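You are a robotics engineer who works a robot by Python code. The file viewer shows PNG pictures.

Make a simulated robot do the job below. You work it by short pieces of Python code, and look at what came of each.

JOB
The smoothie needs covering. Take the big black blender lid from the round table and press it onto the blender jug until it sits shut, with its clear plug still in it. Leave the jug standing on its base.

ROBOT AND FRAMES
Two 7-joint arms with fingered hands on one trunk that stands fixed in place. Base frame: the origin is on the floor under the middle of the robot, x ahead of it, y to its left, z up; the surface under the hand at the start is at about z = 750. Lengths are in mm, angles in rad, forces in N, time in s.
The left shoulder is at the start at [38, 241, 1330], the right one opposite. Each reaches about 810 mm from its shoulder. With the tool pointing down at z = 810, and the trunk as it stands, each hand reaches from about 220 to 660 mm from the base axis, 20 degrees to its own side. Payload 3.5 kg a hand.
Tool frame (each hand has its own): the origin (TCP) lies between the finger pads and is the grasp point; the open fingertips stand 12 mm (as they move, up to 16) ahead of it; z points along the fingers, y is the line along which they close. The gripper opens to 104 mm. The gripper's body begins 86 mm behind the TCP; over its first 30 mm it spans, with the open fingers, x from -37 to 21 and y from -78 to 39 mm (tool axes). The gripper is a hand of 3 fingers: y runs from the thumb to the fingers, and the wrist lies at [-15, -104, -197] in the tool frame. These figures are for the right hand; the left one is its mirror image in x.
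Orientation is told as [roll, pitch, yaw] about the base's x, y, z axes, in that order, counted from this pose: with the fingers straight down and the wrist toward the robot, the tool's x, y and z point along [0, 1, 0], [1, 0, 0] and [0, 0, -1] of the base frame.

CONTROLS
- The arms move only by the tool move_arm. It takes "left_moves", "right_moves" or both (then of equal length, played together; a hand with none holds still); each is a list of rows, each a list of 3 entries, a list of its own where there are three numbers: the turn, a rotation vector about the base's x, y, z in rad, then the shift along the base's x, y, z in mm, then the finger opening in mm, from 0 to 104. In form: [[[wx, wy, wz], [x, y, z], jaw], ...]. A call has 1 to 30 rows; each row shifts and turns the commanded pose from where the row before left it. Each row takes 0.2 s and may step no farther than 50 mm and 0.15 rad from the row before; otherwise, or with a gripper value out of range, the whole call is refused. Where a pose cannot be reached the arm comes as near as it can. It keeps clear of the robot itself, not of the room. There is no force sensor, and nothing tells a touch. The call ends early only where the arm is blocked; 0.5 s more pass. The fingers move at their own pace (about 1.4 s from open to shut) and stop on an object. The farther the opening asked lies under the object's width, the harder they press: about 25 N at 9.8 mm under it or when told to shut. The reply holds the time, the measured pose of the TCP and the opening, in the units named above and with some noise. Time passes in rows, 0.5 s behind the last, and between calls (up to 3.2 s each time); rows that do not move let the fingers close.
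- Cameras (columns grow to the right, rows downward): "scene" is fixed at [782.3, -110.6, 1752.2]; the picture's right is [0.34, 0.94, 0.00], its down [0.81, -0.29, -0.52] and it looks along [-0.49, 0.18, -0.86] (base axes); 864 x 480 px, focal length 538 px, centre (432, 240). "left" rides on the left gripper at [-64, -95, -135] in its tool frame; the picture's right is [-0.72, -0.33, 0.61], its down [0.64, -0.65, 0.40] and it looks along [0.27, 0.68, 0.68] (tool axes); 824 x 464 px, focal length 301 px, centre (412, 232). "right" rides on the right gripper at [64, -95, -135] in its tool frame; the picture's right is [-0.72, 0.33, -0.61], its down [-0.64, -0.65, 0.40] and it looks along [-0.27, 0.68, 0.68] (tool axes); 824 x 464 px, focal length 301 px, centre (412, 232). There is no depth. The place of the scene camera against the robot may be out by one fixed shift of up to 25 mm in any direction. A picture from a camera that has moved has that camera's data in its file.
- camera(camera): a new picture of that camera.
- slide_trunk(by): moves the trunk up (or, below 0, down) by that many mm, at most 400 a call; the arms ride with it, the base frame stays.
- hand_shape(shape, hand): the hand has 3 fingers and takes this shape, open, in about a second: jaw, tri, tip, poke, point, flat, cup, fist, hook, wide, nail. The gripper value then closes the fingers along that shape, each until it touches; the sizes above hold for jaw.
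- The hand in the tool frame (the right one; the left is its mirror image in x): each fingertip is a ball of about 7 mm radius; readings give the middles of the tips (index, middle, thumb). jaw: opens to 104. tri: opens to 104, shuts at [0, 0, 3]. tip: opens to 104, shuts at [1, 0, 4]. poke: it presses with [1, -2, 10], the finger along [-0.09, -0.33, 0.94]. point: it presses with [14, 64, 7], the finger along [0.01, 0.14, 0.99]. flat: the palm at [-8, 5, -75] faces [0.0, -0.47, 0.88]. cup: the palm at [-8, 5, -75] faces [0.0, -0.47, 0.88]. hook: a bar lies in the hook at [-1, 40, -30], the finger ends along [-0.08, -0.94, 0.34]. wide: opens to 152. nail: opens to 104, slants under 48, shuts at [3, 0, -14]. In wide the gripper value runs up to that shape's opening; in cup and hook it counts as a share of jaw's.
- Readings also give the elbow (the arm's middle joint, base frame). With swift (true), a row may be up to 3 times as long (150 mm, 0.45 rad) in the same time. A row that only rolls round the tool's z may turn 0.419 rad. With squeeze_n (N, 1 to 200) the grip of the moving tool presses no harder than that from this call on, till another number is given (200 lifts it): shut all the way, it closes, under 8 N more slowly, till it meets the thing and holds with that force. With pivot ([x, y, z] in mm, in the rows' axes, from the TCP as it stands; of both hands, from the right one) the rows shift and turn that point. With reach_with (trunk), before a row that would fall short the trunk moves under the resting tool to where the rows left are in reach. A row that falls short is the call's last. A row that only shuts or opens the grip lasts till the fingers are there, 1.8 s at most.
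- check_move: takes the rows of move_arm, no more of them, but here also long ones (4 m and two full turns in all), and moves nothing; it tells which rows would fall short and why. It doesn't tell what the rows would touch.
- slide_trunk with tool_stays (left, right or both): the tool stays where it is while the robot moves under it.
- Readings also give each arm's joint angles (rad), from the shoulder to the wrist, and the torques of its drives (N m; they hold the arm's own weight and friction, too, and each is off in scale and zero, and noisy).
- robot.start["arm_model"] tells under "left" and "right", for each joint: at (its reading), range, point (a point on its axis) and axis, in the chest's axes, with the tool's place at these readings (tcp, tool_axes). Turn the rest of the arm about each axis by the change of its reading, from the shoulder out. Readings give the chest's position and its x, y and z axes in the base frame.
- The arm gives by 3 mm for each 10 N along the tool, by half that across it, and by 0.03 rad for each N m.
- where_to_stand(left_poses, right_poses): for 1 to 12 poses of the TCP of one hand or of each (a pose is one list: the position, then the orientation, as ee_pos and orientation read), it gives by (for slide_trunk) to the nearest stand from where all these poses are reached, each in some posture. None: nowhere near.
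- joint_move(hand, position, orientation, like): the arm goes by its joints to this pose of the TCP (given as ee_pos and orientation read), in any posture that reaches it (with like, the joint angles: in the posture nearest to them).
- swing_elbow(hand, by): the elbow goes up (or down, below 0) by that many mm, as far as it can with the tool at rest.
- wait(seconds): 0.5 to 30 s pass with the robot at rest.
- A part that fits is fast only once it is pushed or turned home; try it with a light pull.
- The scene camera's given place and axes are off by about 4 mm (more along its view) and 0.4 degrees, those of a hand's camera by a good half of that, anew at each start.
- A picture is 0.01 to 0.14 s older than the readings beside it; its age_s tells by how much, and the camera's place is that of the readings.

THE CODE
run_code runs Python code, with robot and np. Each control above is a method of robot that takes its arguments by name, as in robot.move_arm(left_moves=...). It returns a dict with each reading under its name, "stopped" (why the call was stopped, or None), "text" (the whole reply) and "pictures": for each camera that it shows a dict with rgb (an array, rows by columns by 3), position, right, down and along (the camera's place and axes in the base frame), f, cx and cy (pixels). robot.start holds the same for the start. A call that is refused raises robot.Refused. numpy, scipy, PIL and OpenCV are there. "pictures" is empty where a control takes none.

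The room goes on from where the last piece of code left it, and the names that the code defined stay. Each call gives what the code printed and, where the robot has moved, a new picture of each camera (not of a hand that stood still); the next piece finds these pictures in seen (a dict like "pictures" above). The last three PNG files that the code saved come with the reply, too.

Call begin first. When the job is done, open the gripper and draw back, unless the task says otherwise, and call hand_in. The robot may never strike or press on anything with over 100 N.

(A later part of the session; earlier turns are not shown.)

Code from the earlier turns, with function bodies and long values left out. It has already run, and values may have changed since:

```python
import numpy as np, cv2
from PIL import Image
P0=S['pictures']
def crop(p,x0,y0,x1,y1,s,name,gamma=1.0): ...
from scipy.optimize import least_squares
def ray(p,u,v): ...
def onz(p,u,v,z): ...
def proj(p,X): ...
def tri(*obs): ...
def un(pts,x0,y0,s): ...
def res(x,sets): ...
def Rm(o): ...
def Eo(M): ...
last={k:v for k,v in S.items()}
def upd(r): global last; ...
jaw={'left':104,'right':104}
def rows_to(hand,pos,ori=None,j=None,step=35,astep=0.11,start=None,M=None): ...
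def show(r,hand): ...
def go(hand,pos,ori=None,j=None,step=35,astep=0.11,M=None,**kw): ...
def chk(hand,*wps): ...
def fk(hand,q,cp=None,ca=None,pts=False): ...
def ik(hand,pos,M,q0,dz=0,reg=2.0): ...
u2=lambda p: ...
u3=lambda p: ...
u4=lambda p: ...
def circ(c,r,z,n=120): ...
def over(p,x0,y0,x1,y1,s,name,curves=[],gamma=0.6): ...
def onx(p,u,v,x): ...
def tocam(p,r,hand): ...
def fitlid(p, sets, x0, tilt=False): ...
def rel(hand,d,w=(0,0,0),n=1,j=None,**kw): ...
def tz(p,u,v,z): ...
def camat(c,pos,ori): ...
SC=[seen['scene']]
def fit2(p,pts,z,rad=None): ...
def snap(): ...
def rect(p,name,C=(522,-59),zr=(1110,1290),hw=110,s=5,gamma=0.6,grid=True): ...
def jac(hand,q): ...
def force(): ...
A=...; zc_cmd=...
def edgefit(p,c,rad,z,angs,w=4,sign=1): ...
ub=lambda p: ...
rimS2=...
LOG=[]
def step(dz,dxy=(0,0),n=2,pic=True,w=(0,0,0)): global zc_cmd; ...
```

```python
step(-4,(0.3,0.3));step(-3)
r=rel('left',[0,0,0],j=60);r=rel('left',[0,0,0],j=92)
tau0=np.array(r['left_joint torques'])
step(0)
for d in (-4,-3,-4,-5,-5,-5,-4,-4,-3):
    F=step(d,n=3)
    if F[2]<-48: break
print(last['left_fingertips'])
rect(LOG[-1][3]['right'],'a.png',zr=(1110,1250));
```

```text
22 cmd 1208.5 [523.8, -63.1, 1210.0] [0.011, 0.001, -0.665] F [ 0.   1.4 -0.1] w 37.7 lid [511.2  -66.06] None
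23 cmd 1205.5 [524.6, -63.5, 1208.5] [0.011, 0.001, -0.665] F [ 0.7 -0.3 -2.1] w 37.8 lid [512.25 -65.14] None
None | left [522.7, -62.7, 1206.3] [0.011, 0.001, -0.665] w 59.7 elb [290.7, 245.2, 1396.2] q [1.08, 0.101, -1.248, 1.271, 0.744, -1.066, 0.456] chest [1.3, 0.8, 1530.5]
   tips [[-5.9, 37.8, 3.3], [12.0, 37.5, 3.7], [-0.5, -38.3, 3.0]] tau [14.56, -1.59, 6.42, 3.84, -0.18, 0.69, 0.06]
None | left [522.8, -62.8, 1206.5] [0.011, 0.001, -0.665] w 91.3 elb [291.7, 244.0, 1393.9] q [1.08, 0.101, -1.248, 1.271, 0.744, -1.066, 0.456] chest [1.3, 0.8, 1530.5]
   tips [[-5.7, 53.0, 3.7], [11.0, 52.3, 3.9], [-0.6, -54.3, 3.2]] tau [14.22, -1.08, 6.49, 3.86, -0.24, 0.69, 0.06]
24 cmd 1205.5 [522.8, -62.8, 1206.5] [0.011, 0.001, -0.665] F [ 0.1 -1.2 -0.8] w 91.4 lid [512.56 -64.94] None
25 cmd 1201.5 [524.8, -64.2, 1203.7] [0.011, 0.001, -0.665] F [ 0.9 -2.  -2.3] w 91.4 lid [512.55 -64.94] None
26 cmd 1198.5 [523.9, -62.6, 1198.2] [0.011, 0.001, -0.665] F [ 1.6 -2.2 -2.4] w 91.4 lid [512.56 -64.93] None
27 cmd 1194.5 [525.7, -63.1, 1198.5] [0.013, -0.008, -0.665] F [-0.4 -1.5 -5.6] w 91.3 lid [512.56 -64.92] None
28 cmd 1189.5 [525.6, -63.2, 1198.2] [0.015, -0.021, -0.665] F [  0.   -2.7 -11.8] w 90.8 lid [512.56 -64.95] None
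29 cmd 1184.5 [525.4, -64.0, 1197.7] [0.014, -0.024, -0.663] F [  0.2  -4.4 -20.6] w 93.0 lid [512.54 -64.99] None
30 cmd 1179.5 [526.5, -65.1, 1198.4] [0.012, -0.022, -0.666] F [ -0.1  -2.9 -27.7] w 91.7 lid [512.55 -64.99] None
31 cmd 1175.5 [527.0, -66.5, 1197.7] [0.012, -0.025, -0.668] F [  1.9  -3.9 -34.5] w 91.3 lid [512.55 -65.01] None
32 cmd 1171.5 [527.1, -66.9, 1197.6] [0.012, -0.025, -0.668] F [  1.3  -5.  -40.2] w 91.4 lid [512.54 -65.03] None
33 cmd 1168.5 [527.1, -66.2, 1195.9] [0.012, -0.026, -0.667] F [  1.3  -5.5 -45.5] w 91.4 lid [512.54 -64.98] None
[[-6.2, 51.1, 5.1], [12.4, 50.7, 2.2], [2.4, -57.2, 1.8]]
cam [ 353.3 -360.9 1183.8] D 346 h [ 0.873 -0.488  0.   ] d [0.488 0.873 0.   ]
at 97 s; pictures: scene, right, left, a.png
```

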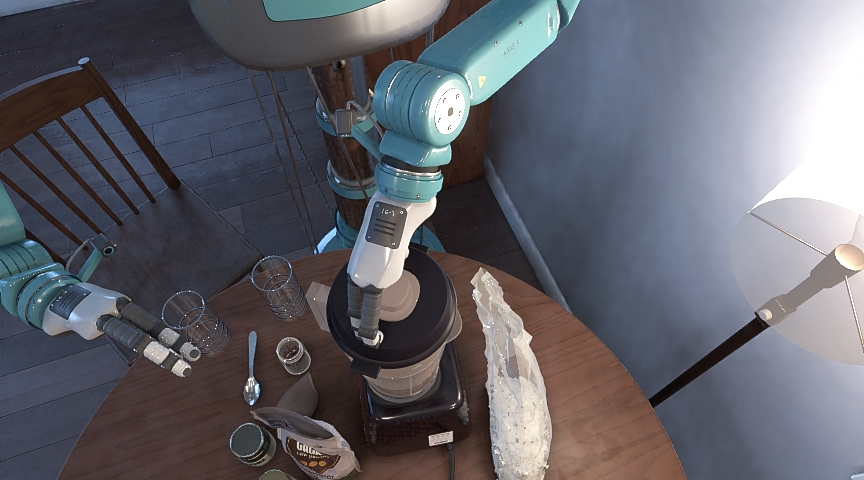

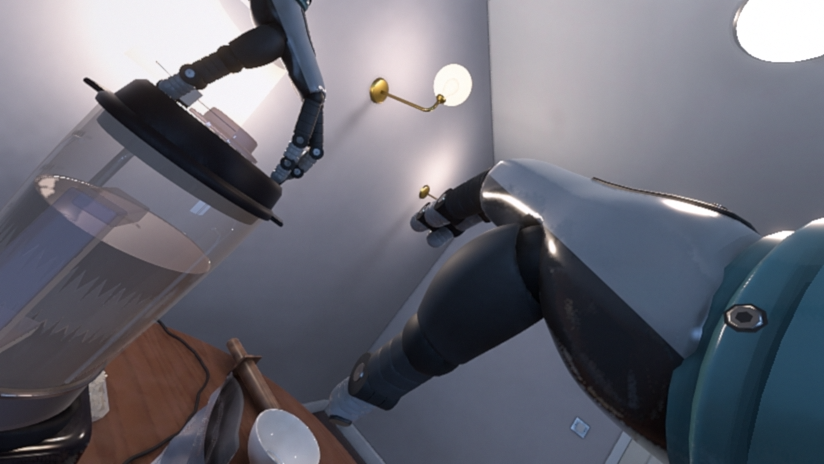

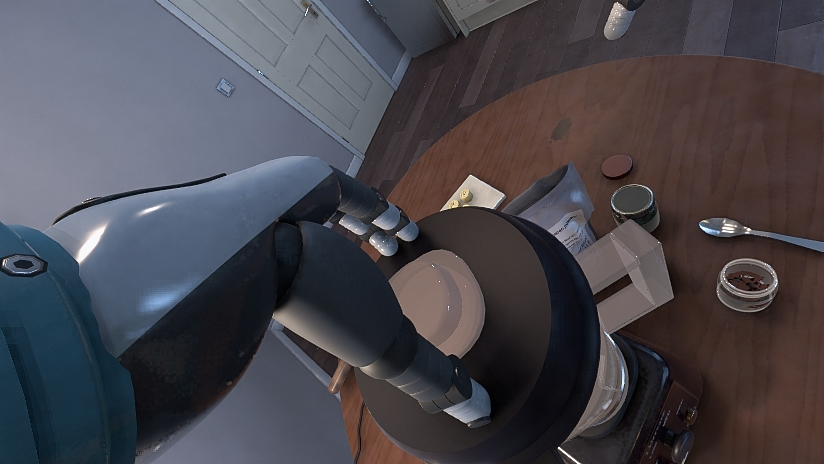

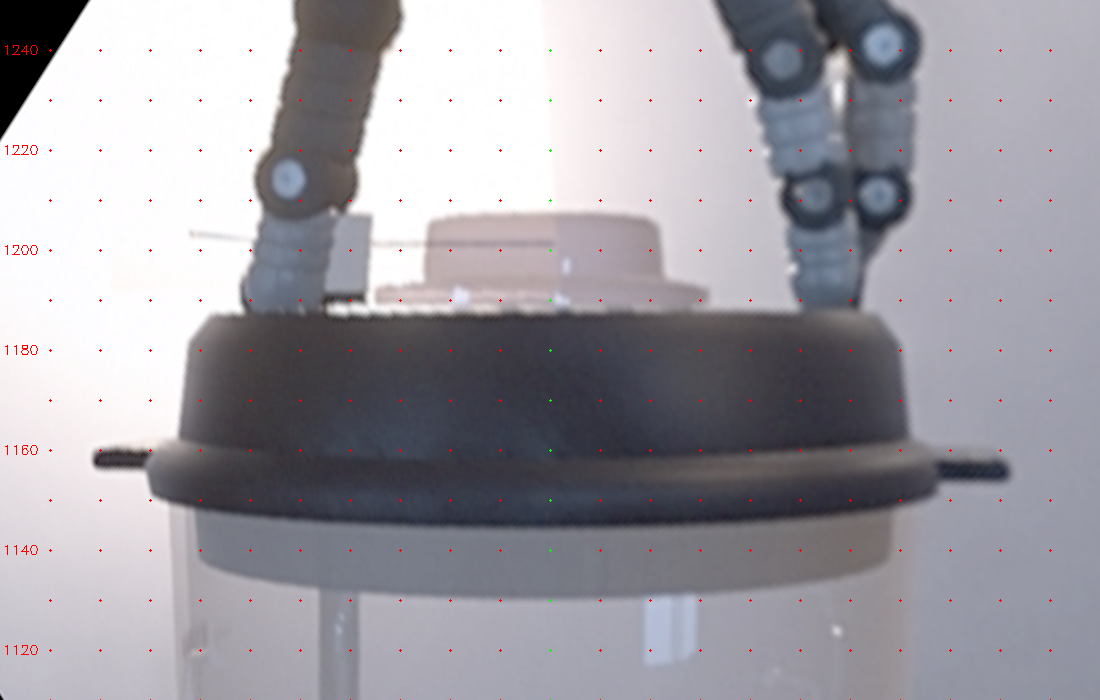

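```python
for d in (12,12,8,7): step(d,n=4,pic=False)
tau0=np.array(last['left_joint torques'])
r=rel('left',[0,0,0],j=55)
r=rel('left',[0,0,0],j=20,squeeze_n=20);r=rel('left',[0,0,0],n=2)
step(0)
for d in (1.5,1.5,1.5,1.5,1.5):
    F=step(d)
    if F[2]>7:break
rect(LOG[-1][3]['right'],'a.png',zr=(1110,1250));
```

```text
34 cmd 1180.5 [525.4, -66.1, 1196.6] [0.014, -0.021, -0.668] F [  0.4   0.  -23.8] w 91.9 lid  None
35 cmd 1192.5 [524.5, -63.9, 1199.4] [0.012, -0.012, -0.668] F [ 0.6  0.6 -7.8] w 93.5 lid  None
36 cmd 1200.5 [524.6, -63.2, 1202.8] [0.011, -0.002, -0.667] F [ 0.5 -1.3 -0.2] w 92.9 lid  None
37 cmd 1207.5 [526.1, -64.1, 1210.3] [0.011, -0.002, -0.667] F [-0.7  1.   1.1] w 91.9 lid  None
None | left [526.1, -64.0, 1210.2] [0.011, -0.002, -0.667] w 54.6 elb [297.5, 244.6, 1398.4] q [1.094, 0.098, -1.255, 1.262, 0.756, -1.063, 0.456] chest [0.8, -0.2, 1531.4]
   tips [[-5.5, 34.0, 4.1], [11.5, 32.9, 3.5], [-0.1, -36.2, 3.5]] tau [14.28, -1.58, 6.15, 3.85, -0.26, 0.69, 0.11]
None | left [525.1, -64.6, 1210.6] [0.011, -0.002, -0.667] w 36.0 elb [296.7, 243.6, 1400.6] q [1.093, 0.101, -1.255, 1.264, 0.756, -1.063, 0.456] chest [0.6, -0.2, 1531.5]
   tips [[-7.3, 24.1, 4.4], [10.8, 26.6, 4.0], [0.1, -26.8, 2.9]] tau [14.41, -1.05, 6.05, 3.01, -0.53, 0.57, 0.08]
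None | left [525.0, -65.0, 1210.6] [0.011, -0.002, -0.667] w 35.8 elb [296.7, 243.6, 1400.6] q [1.094, 0.099, -1.255, 1.264, 0.757, -1.063, 0.454] chest [0.5, -0.4, 1531.4]
   tips [[-5.8, 24.3, 4.0], [11.7, 25.5, 4.2], [0.6, -28.6, 2.9]] tau [14.31, -0.34, 6.26, 3.14, -0.49, 0.51, 0.06]
38 cmd 1207.5 [525.0, -64.9, 1210.6] [0.011, -0.002, -0.667] F [ 1.5  0.1 -2. ] w 35.8 lid [512.2  -65.15] None
39 cmd 1209.0 [524.8, -64.9, 1210.8] [0.011, 0.0, -0.667] F [-0.4  0.8  0.8] w 35.4 lid [512.19 -65.18] None
40 cmd 1210.5 [524.7, -62.0, 1213.2] [0.011, -0.004, -0.667] F [ 0.1 -0.2 -0.5] w 35.3 lid [512.18 -65.19] None
41 cmd 1212.0 [524.4, -62.3, 1213.5] [0.011, -0.002, -0.667] F [-0.2 -0.   0.4] w 35.3 lid [512.19 -65.16] None
42 cmd 1213.5 [524.1, -63.9, 1214.8] [0.011, -0.002, -0.667] F [ 0.6 -0.9 -0.5] w 35.3 lid [512.19 -65.18] None
43 cmd 1215.0 [524.6, -62.3, 1216.6] [0.011, -0.002, -0.667] F [ 0.6 -1.3 -0.3] w 35.3 lid [512.19 -65.16] None
cam [ 357.6 -362.1 1182.3] D 345 h [ 0.879 -0.477  0.   ] d [0.477 0.879 0.   ]
at 110 s; pictures: scene, right, left, a.png
```

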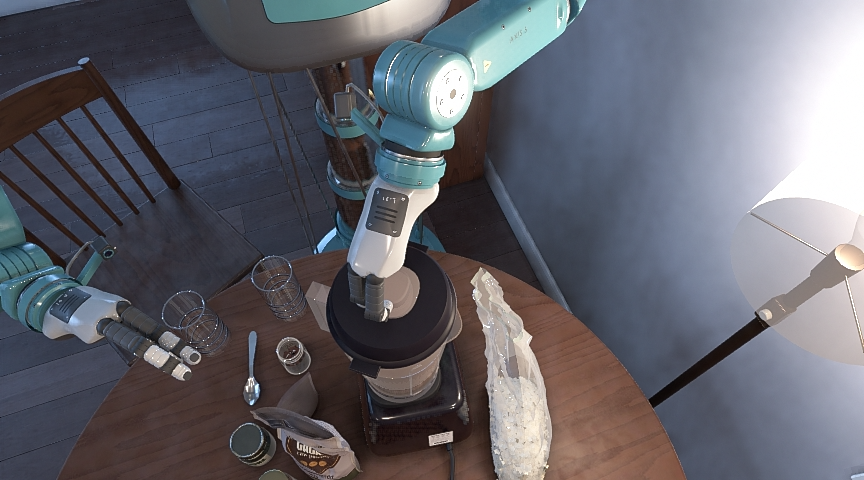

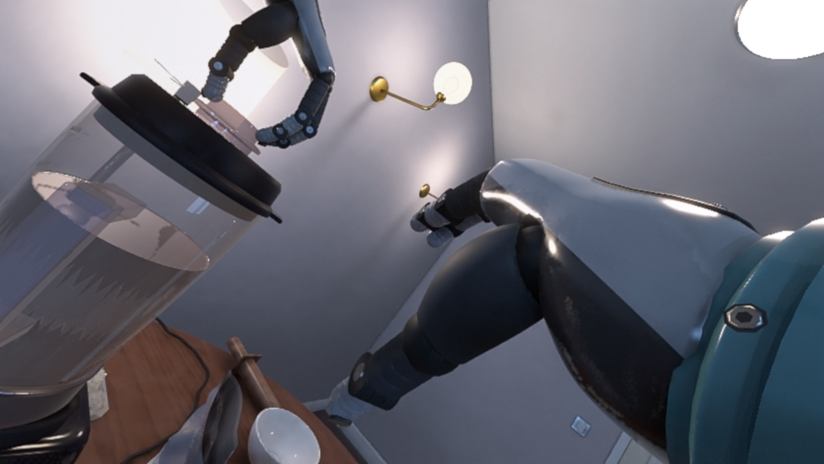

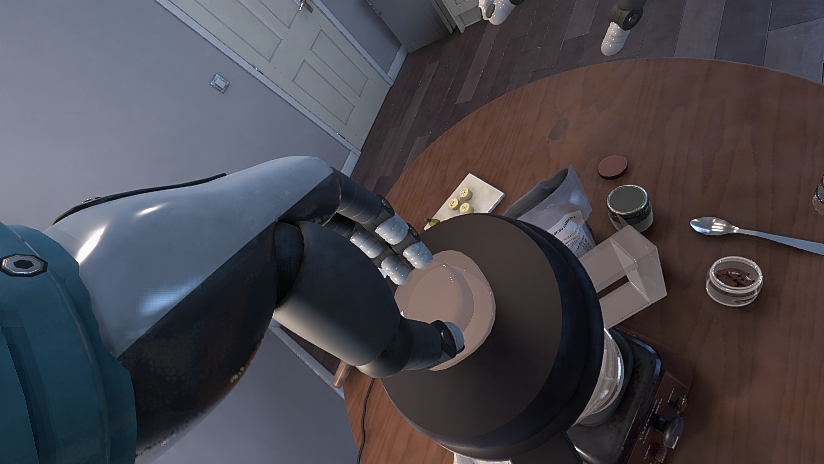

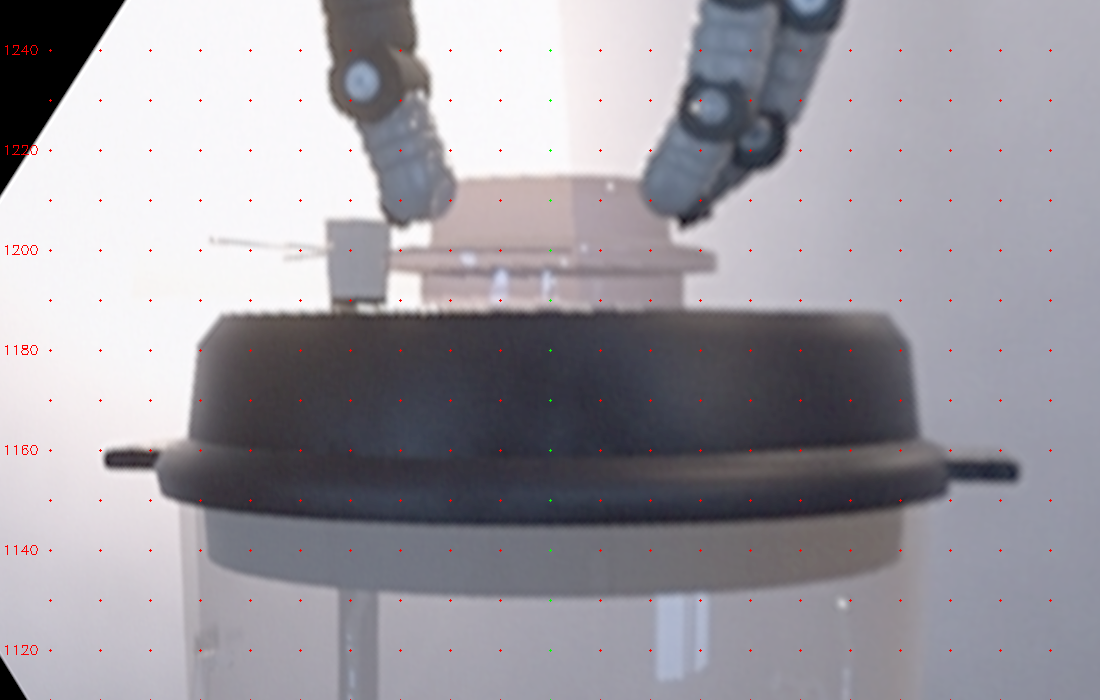

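```python
ims=[rect(LOG[i][3]['right'],'t.png',zr=(1175,1225),hw=60,s=6,grid=True) for i in (24,33,38,39,40,41)]
import os;os.remove('t.png')
Image.fromarray(np.vstack([np.hstack(ims[0:2]),np.hstack(ims[2:4]),np.hstack(ims[4:6])])).save('a.png')
def shift(pa,pb,box):
    x0,y0,x1,y1=box
    a=cv2.GaussianBlur(pa['rgb'].astype(np.float32).mean(2),(0,0),0.8);b=cv2.GaussianBlur(pb['rgb'].astype(np.float32).mean(2),(0,0),0.8)
    Wm=np.array([[1,0,x0],[0,1,y0]],np.float32)
    cc,Wm=cv2.findTransformECC(a[y0:y1,x0:x1].copy(),b,Wm,cv2.MOTION_TRANSLATION,(3,100,1e-6),None,1)
    return (Wm[:,2]-[x0,y0]).round(2)
boxes={'handle':(303,278,323,325),'spout':(456,312,468,340),'tab':(347,360,382,380),'lidedge':(405,345,435,368),'jugfoot':(385,385,430,408),'base':(425,428,458,450)}
for i in (4,9,15,24,26,29,33,38,39,40,43):
    print(i,{k:shift(LOG[24][3]['scene'],LOG[i][3]['scene'],b).tolist() for k,b in boxes.items()})
print('start',{k:shift(LOG[24][3]['scene'],SC[0],boxes[k]).tolist() for k in('handle','jugfoot','base')})
```

```text
cam [ 356.3 -363.1 1181.8] D 346 h [ 0.878 -0.478  0.   ] d [0.478 0.878 0.   ]
cam [ 353.3 -360.9 1183.8] D 346 h [ 0.873 -0.488  0.   ] d [0.488 0.873 0.   ]
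cam [ 357.3 -362.2 1182.4] D 345 h [ 0.879 -0.477  0.   ] d [0.477 0.879 0.   ]
cam [ 357.5 -362.1 1182.3] D 345 h [ 0.879 -0.477  0.   ] d [0.477 0.879 0.   ]
cam [ 357.3 -362.1 1182.5] D 345 h [ 0.879 -0.477  0.   ] d [0.477 0.879 0.   ]
cam [ 357.6 -362.  1182.3] D 345 h [ 0.879 -0.477  0.   ] d [0.477 0.879 0.   ]
4 {'handle': [0.05, 0.04], 'spout': [0.11, -0.07], 'tab': [-0.32, 0.14], 'lidedge': [-0.34, 0.05], 'jugfoot': [0.02, 0.0], 'base': [-0.01, -0.01]}
9 {'handle': [-0.02, -0.0], 'spout': [-0.02, 0.02], 'tab': [-0.32, 0.17], 'lidedge': [-0.49, 0.14], 'jugfoot': [0.01, -0.02], 'base': [-0.01, 0.01]}
15 {'handle': [0.01, 0.05], 'spout': [0.03, 0.03], 'tab': [-0.36, 0.13], 'lidedge': [-0.47, 0.15], 'jugfoot': [-0.01, -0.0], 'base': [0.0, -0.0]}
24 {'handle': [0.0, 0.0], 'spout': [0.0, 0.0], 'tab': [0.0, 0.0], 'lidedge': [0.0, 0.0], 'jugfoot': [0.0, 0.0], 'base': [0.0, 0.0]}
26 {'handle': [0.01, 0.01], 'spout': [0.02, 0.01], 'tab': [0.01, 0.0], 'lidedge': [-0.03, 0.0], 'jugfoot': [0.0, -0.01], 'base': [0.0, 0.01]}
29 {'handle': [-0.01, -0.03], 'spout': [-0.01, 0.01], 'tab': [-0.03, 0.03], 'lidedge': [-0.06, 0.01], 'jugfoot': [-0.01, -0.01], 'base': [-0.01, -0.0]}
33 {'handle': [-0.01, -0.02], 'spout': [-0.03, 0.03], 'tab': [-0.06, 0.03], 'lidedge': [-0.06, 0.01], 'jugfoot': [-0.03, -0.0], 'base': [-0.02, -0.0]}
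38 {'handle': [0.01, 0.0], 'spout': [-0.02, 0.07], 'tab': [-0.26, -0.22], 'lidedge': [-0.26, -0.19], 'jugfoot': [-0.02, 0.01], 'base': [-0.01, 0.0]}
39 {'handle': [0.05, 0.04], 'spout': [0.09, 0.07], 'tab': [-0.28, -0.22], 'lidedge': [-0.3, -0.21], 'jugfoot': [0.01, 0.03], 'base': [-0.01, -0.0]}
40 {'handle': [0.02, 0.01], 'spout': [-0.02, 0.05], 'tab': [-0.31, -0.24], 'lidedge': [-0.26, -0.23], 'jugfoot': [-0.02, 0.01], 'base': [-0.01, -0.0]}
43 {'handle': [0.02, 0.01], 'spout': [0.02, 0.06], 'tab': [-0.29, -0.21], 'lidedge': [-0.24, -0.22], 'jugfoot': [-0.02, 0.0], 'base': [-0.01, 0.0]}
start {'handle': [0.02, 0.1], 'jugfoot': [-0.02, -0.01], 'base': [-0.0, -0.02]}
at 110 s; pictures: a.png
```

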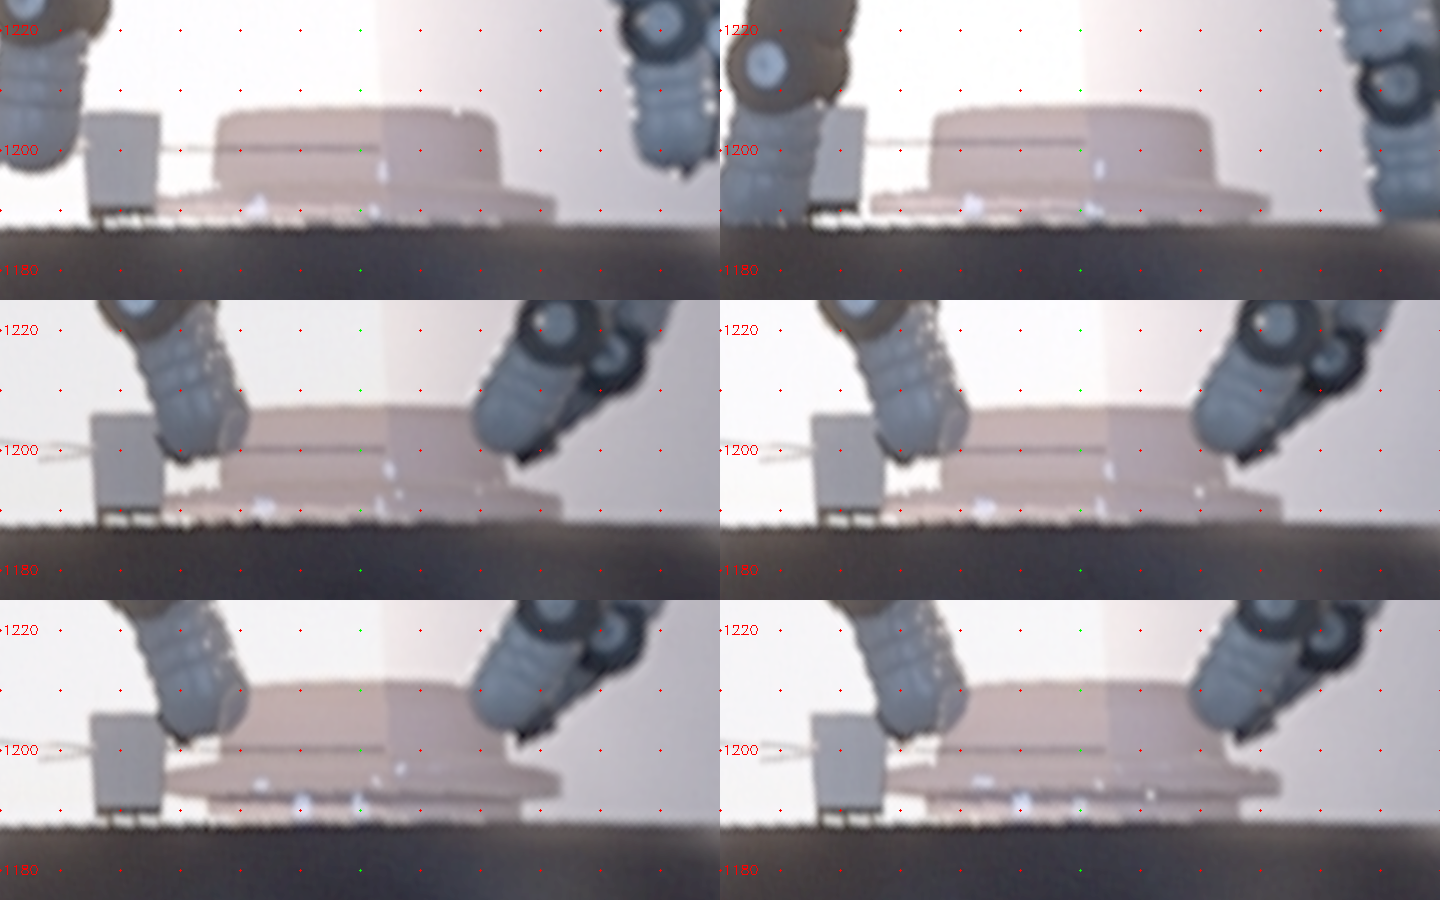

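```python
def plugz(i):
    p=LOG[i][3]['right'];o=np.array(p['position']);C=(522,-59);d=np.array([C[0]-o[0],C[1]-o[1],0]);d/=np.linalg.norm(d);h=np.array([d[1],-d[0],0])
    g=p['rgb'].astype(np.float32).mean(2)
    def edge(us,z0,z1):
        zz=np.arange(z0,z1,0.1);uu,Z=np.meshgrid(us,zz)
        X=np.array([C[0],C[1],0])+uu[...,None]*h+Z[...,None]*np.array([0,0,1.]);q=proj(p,X.reshape(-1,3)).reshape(*uu.shape,2).astype(np.float32)
        v=cv2.remap(g,q[...,0],q[...,1],cv2.INTER_CUBIC).mean(1);dd=np.gradient(cv2.GaussianBlur(v[None],(0,0),4)[0]);return zz[np.argmax(dd)]
    zl=edge(np.arange(38,55,0.5),1180,1200);zp=edge(np.arange(-12,0,0.5),1204,1225)
    return round(zl,1),round(zp-zl,1)
print([(i,plugz(i)) for i in (9,15,24,33,38,39,40,41,42,43)])
for d in (-3,-2,-2,-2,-3,-4,-4,-4):
    F=step(d,n=3);print('     lid z, plug height',plugz(-1))
    if F[2]<-25:break
rect(LOG[-1][3]['right'],'a.png',zr=(1110,1250));
```

```text
[(9, (np.float64(1188.2), np.float64(19.7))), (15, (np.float64(1187.5), np.float64(19.8))), (24, (np.float64(1187.5), np.float64(19.7))), (33, (np.float64(1187.8), np.float64(19.7))), (38, (np.float64(1188.0), np.float64(19.5))), (39, (np.float64(1187.9), np.float64(19.5))), (40, (np.float64(1187.9), np.float64(23.7))), (41, (np.float64(1188.0), np.float64(23.6))), (42, (np.float64(1188.0), np.float64(24.6))), (43, (np.float64(1187.9), np.float64(27.0)))]
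44 cmd 1212.0 [525.5, -64.0, 1214.6] [0.011, -0.004, -0.667] F [-1.5  1.2 -2.5] w 35.3 lid [512.2  -65.16] None
     lid z, plug height (np.float64(1188.0), np.float64(25.0))
45 cmd 1210.0 [524.4, -62.9, 1212.1] [0.011, 0.001, -0.664] F [ 2.2 -2.  -4.1] w 35.3 lid [512.18 -65.18] None
     lid z, plug height (np.float64(1188.0), np.float64(22.7))
46 cmd 1208.0 [523.9, -62.8, 1209.6] [0.009, -0.003, -0.666] F [ 1.5  0.3 -2.7] w 35.3 lid [512.18 -65.17] None
     lid z, plug height (np.float64(1188.0), np.float64(20.2))
47 cmd 1206.0 [524.6, -62.9, 1208.2] [0.01, -0.002, -0.665] F [ 3.5 -3.2 -6.2] w 35.3 lid [512.19 -65.16] None
     lid z, plug height (np.float64(1188.0), np.float64(19.0))
48 cmd 1203.0 [524.4, -63.4, 1208.4] [0.011, -0.005, -0.663] F [  4.   -4.6 -10.7] w 35.3 lid [512.18 -65.19] None
     lid z, plug height (np.float64(1188.0), np.float64(19.6))
49 cmd 1199.0 [524.3, -63.2, 1208.1] [0.01, -0.01, -0.666] F [  4.5  -5.6 -16.9] w 35.5 lid [512.18 -65.15] None
     lid z, plug height (np.float64(1187.1), np.float64(19.6))
50 cmd 1195.0 [524.3, -63.3, 1207.7] [0.011, -0.009, -0.667] F [  3.1  -3.7 -21. ] w 35.9 lid [512.18 -65.16] None
     lid z, plug height (np.float64(1187.1), np.float64(19.6))
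51 cmd 1191.0 [524.4, -64.6, 1207.9] [0.01, -0.014, -0.666] F [  1.5  -3.3 -24. ] w 36.8 lid [512.17 -65.19] None
     lid z, plug height (np.float64(1188.4), np.float64(19.5))
cam [ 355.7 -360.3 1183. ] D 344 h [ 0.875 -0.483  0.   ] d [0.483 0.875 0.   ]
at 116 s; pictures: scene, left, a.png
```

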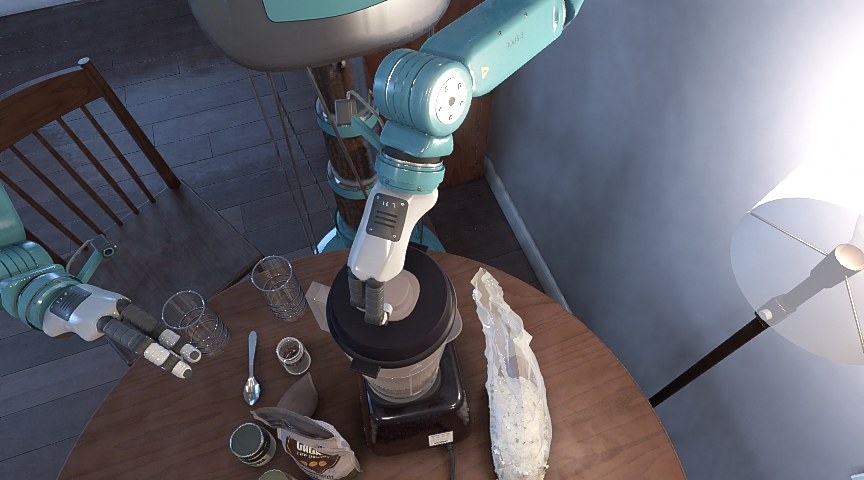

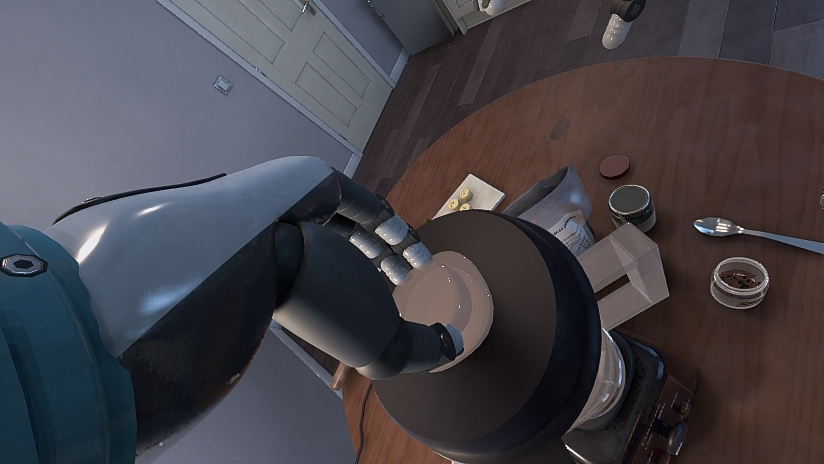

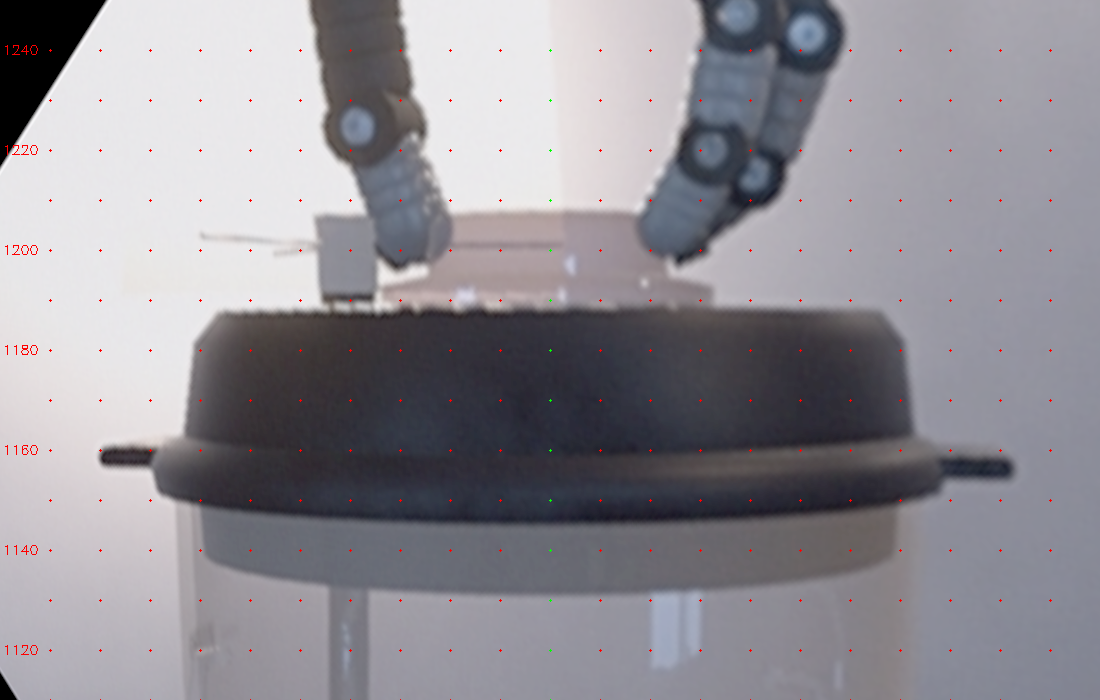

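```python
for d in (8,6,2.5): step(d,n=3,pic=False)
step(0);print(plugz(-1))
for dxy in ((0.8,1.6),(-1.6,-3.2),(0.8,1.6),(1.2,-0.7),(-2.8,1.6),(1.6,-0.9)):
    step(0,dxy,n=3);print('     ',plugz(-1),{k:shift(LOG[43][3]['scene'],LOG[-1][3]['scene'],boxes[k]).tolist() for k in('handle','tab','lidedge')})
```

```text
52 cmd 1199.0 [525.2, -63.6, 1209.1] [0.012, -0.006, -0.665] F [  0.6  -0.8 -12.9] w 36.6 lid  None
53 cmd 1205.0 [524.8, -63.4, 1208.6] [0.008, -0.003, -0.666] F [-0.5  0.9 -4.5] w 36.0 lid  None
54 cmd 1207.5 [524.7, -63.2, 1208.9] [0.008, -0.001, -0.666] F [ 1.8 -1.1 -3.2] w 35.7 lid  None
55 cmd 1207.5 [524.8, -63.2, 1208.9] [0.008, -0.001, -0.666] F [ 0.9  0.8 -2.2] w 35.7 lid [512.18 -65.19] None
(np.float64(1188.1), np.float64(19.7))
56 cmd 1207.5 [524.9, -63.0, 1209.0] [0.01, -0.001, -0.667] F [ 1.3  2.4 -1.4] w 35.7 lid [512.18 -65.19] None
      (np.float64(1188.1), np.float64(19.7)) {'handle': [0.01, -0.02], 'tab': [0.0, 0.01], 'lidedge': [-0.03, 0.02]}
57 cmd 1207.5 [524.9, -63.3, 1208.9] [0.01, -0.002, -0.664] F [ 1.6 -2.4 -2.2] w 35.7 lid [512.18 -65.15] None
      (np.float64(1188.1), np.float64(19.6)) {'handle': [0.01, -0.01], 'tab': [-0.01, -0.0], 'lidedge': [-0.06, 0.06]}
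58 cmd 1207.5 [524.7, -63.2, 1209.0] [0.01, -0.002, -0.664] F [ 2.4 -1.1 -3. ] w 35.7 lid [512.17 -65.17] None
      (np.float64(1188.2), np.float64(19.6)) {'handle': [0.02, 0.01], 'tab': [0.02, 0.0], 'lidedge': [-0.0, 0.02]}
59 cmd 1207.5 [525.0, -63.4, 1209.0] [0.011, -0.001, -0.666] F [ 4.7 -2.8 -2.5] w 35.5 lid [512.19 -65.15] None
      (np.float64(1188.1), np.float64(19.7)) {'handle': [0.06, 0.05], 'tab': [0.02, -0.04], 'lidedge': [0.01, 0.01]}
60 cmd 1207.5 [524.6, -63.2, 1209.0] [0.011, -0.005, -0.665] F [-3.1  2.2 -2.3] w 35.3 lid [512.15 -65.16] None
      (np.float64(1188.0), np.float64(19.6)) {'handle': [0.01, -0.01], 'tab': [0.03, -0.05], 'lidedge': [-0.02, -0.01]}
61 cmd 1207.5 [524.7, -63.2, 1209.1] [0.011, -0.002, -0.665] F [ 0.9 -1.  -2. ] w 35.3 lid [512.19 -65.14] None
      (np.float64(1188.0), np.float64(19.7)) {'handle': [0.01, 0.02], 'tab': [0.01, -0.03], 'lidedge': [-0.02, 0.01]}
at 124 s; pictures: scene
```

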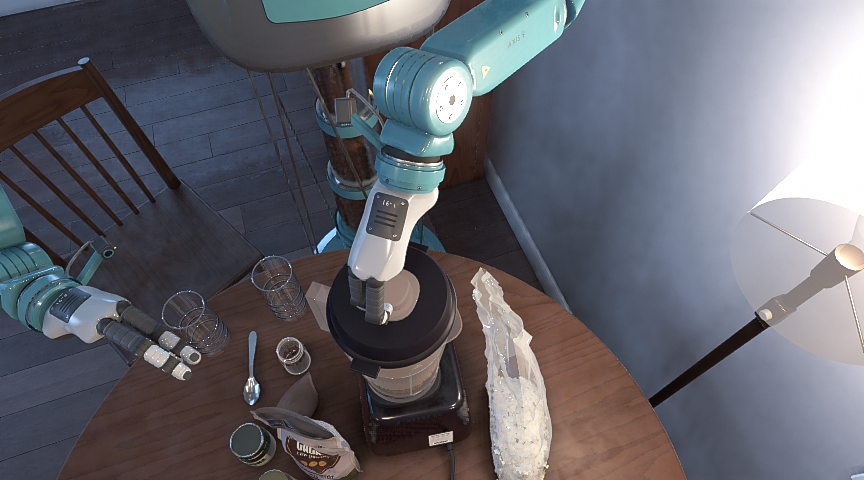

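```python
r=rel('left',[0,0,0],j=55);r=rel('left',[0,0,0],j=85)
r=rel('left',[0,0,70],n=5)
r=go('left',[420,120,1350],[0,0,-0.4],j=104,step=25)
r=upd(robot.wait(seconds=2))
A=snap();LOG.append((0,0,0,A));print(plugz(-1),{k:shift(LOG[43][3]['scene'],A['scene'],boxes[k]).tolist() for k in boxes})
rect(A['right'],'a.png',zr=(1110,1250))
r=go('right',[470,-330,1280],[0,-0.5,0.45],step=25)
A=snap()
Image.fromarray(np.hstack([cv2.resize(p['rgb'][220:480,140:580],None,fx=2,fy=2,interpolation=cv2.INTER_CUBIC) for p in (P0['scene'],A['scene'])])).save('b.png')
```

```text
None | left [524.6, -63.1, 1208.8] [0.01, 0.001, -0.669] w 54.8 elb [292.4, 242.0, 1397.6] q [1.086, 0.098, -1.244, 1.265, 0.747, -1.07, 0.452] chest [1.5, -0.6, 1532.1]
   tips [[-5.8, 35.0, 3.8], [10.9, 33.7, 4.3], [0.1, -35.9, 2.3]] tau [14.39, -1.84, 6.41, 3.76, -0.24, 0.68, 0.12]
None | left [524.7, -63.2, 1208.9] [0.01, 0.001, -0.669] w 86.2 elb [292.4, 242.0, 1397.6] q [1.086, 0.098, -1.244, 1.265, 0.747, -1.07, 0.452] chest [1.6, -0.7, 1532.1]
   tips [[-6.2, 50.3, 3.7], [11.6, 49.2, 4.7], [0.1, -50.0, 2.5]] tau [13.83, -1.59, 6.25, 3.91, -0.23, 0.64, 0.11]
None | left [524.6, -63.5, 1278.6] [0.01, 0.001, -0.669] w 86.9 elb [306.2, 248.0, 1432.0] q [1.201, 0.112, -1.203, 1.347, 0.833, -1.203, 0.473] chest [0.8, 1.0, 1531.3]
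   tips [[-6.2, 50.3, 3.7], [11.5, 50.0, 3.8], [0.1, -50.0, 2.5]] tau [14.63, -1.35, 6.6, 3.36, -0.2, 0.59, 0.08]
None | left [421.1, 120.6, 1349.9] [0.001, -0.003, -0.396] w 101.7 elb [249.4, 419.5, 1442.3] q [1.143, 0.717, -1.005, 2.197, 0.934, -1.567, 0.859] chest [0.6, 0.5, 1529.7]
(np.float64(1188.1), np.float64(19.7)) {'handle': [0.0, 0.0], 'spout': [0.0, -0.01], 'tab': [0.03, -0.02], 'lidedge': [0.02, 0.0], 'jugfoot': [0.01, -0.0], 'base': [0.0, -0.01]}
cam [ 356.1 -362.6 1182.4] D 346 h [ 0.878 -0.48   0.   ] d [0.48  0.878 0.   ]
None | right [466.8, -328.8, 1280.3] [-0.005, -0.498, 0.458] w 103.7 elb [68.1, -540.6, 1493.0] q [0.581, 1.461, -0.951, 2.0, -2.374, 0.159, -2.559] chest [1.0, 0.2, 1529.7]
at 133 s; pictures: scene, right, left, a.png, b.png
```

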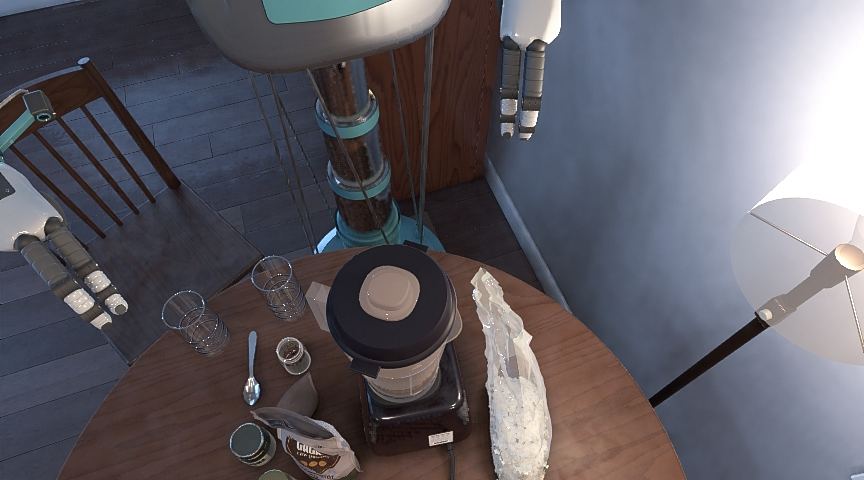

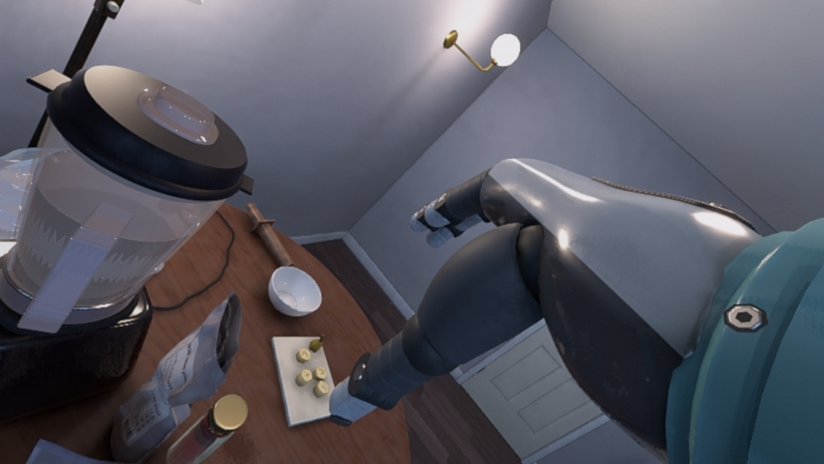

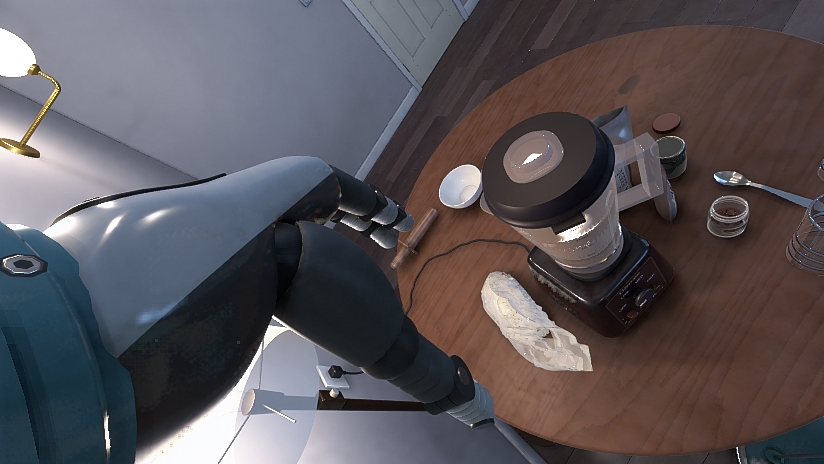

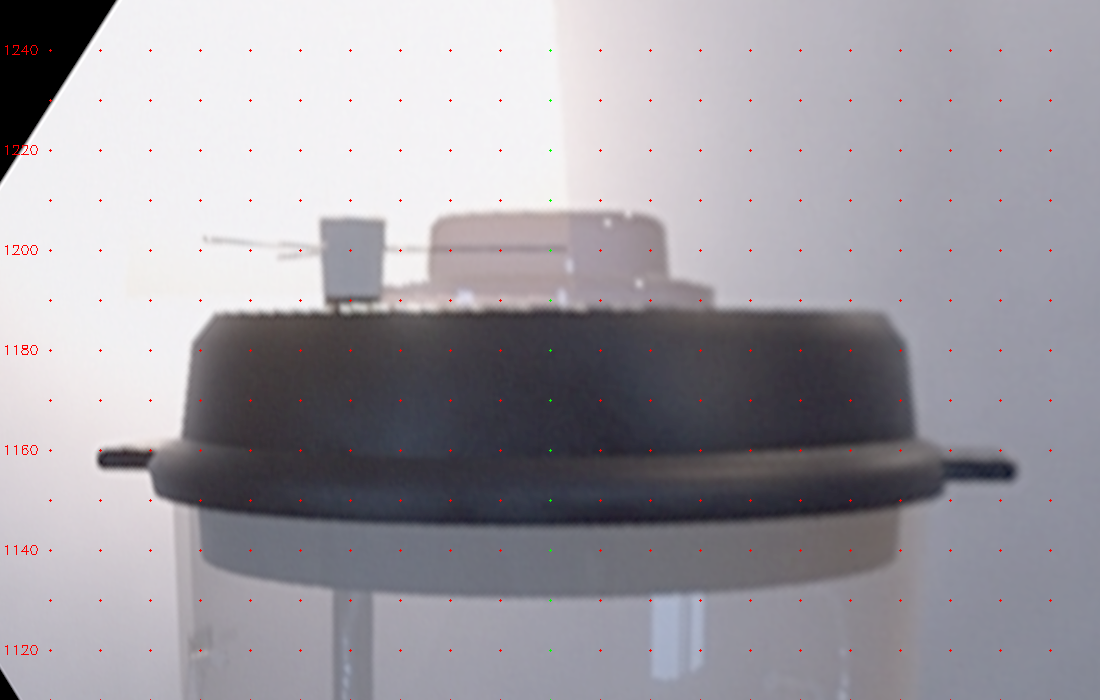

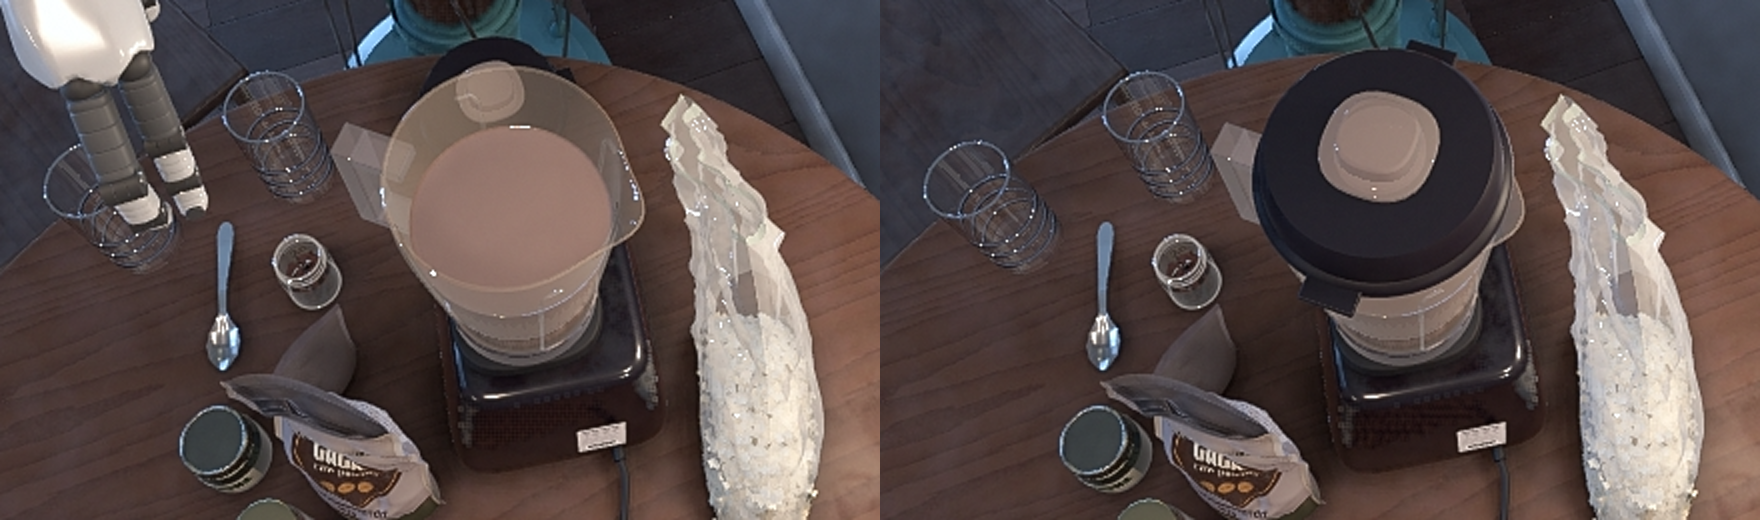

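Request:
hand_in()

```text
Handed in.
```

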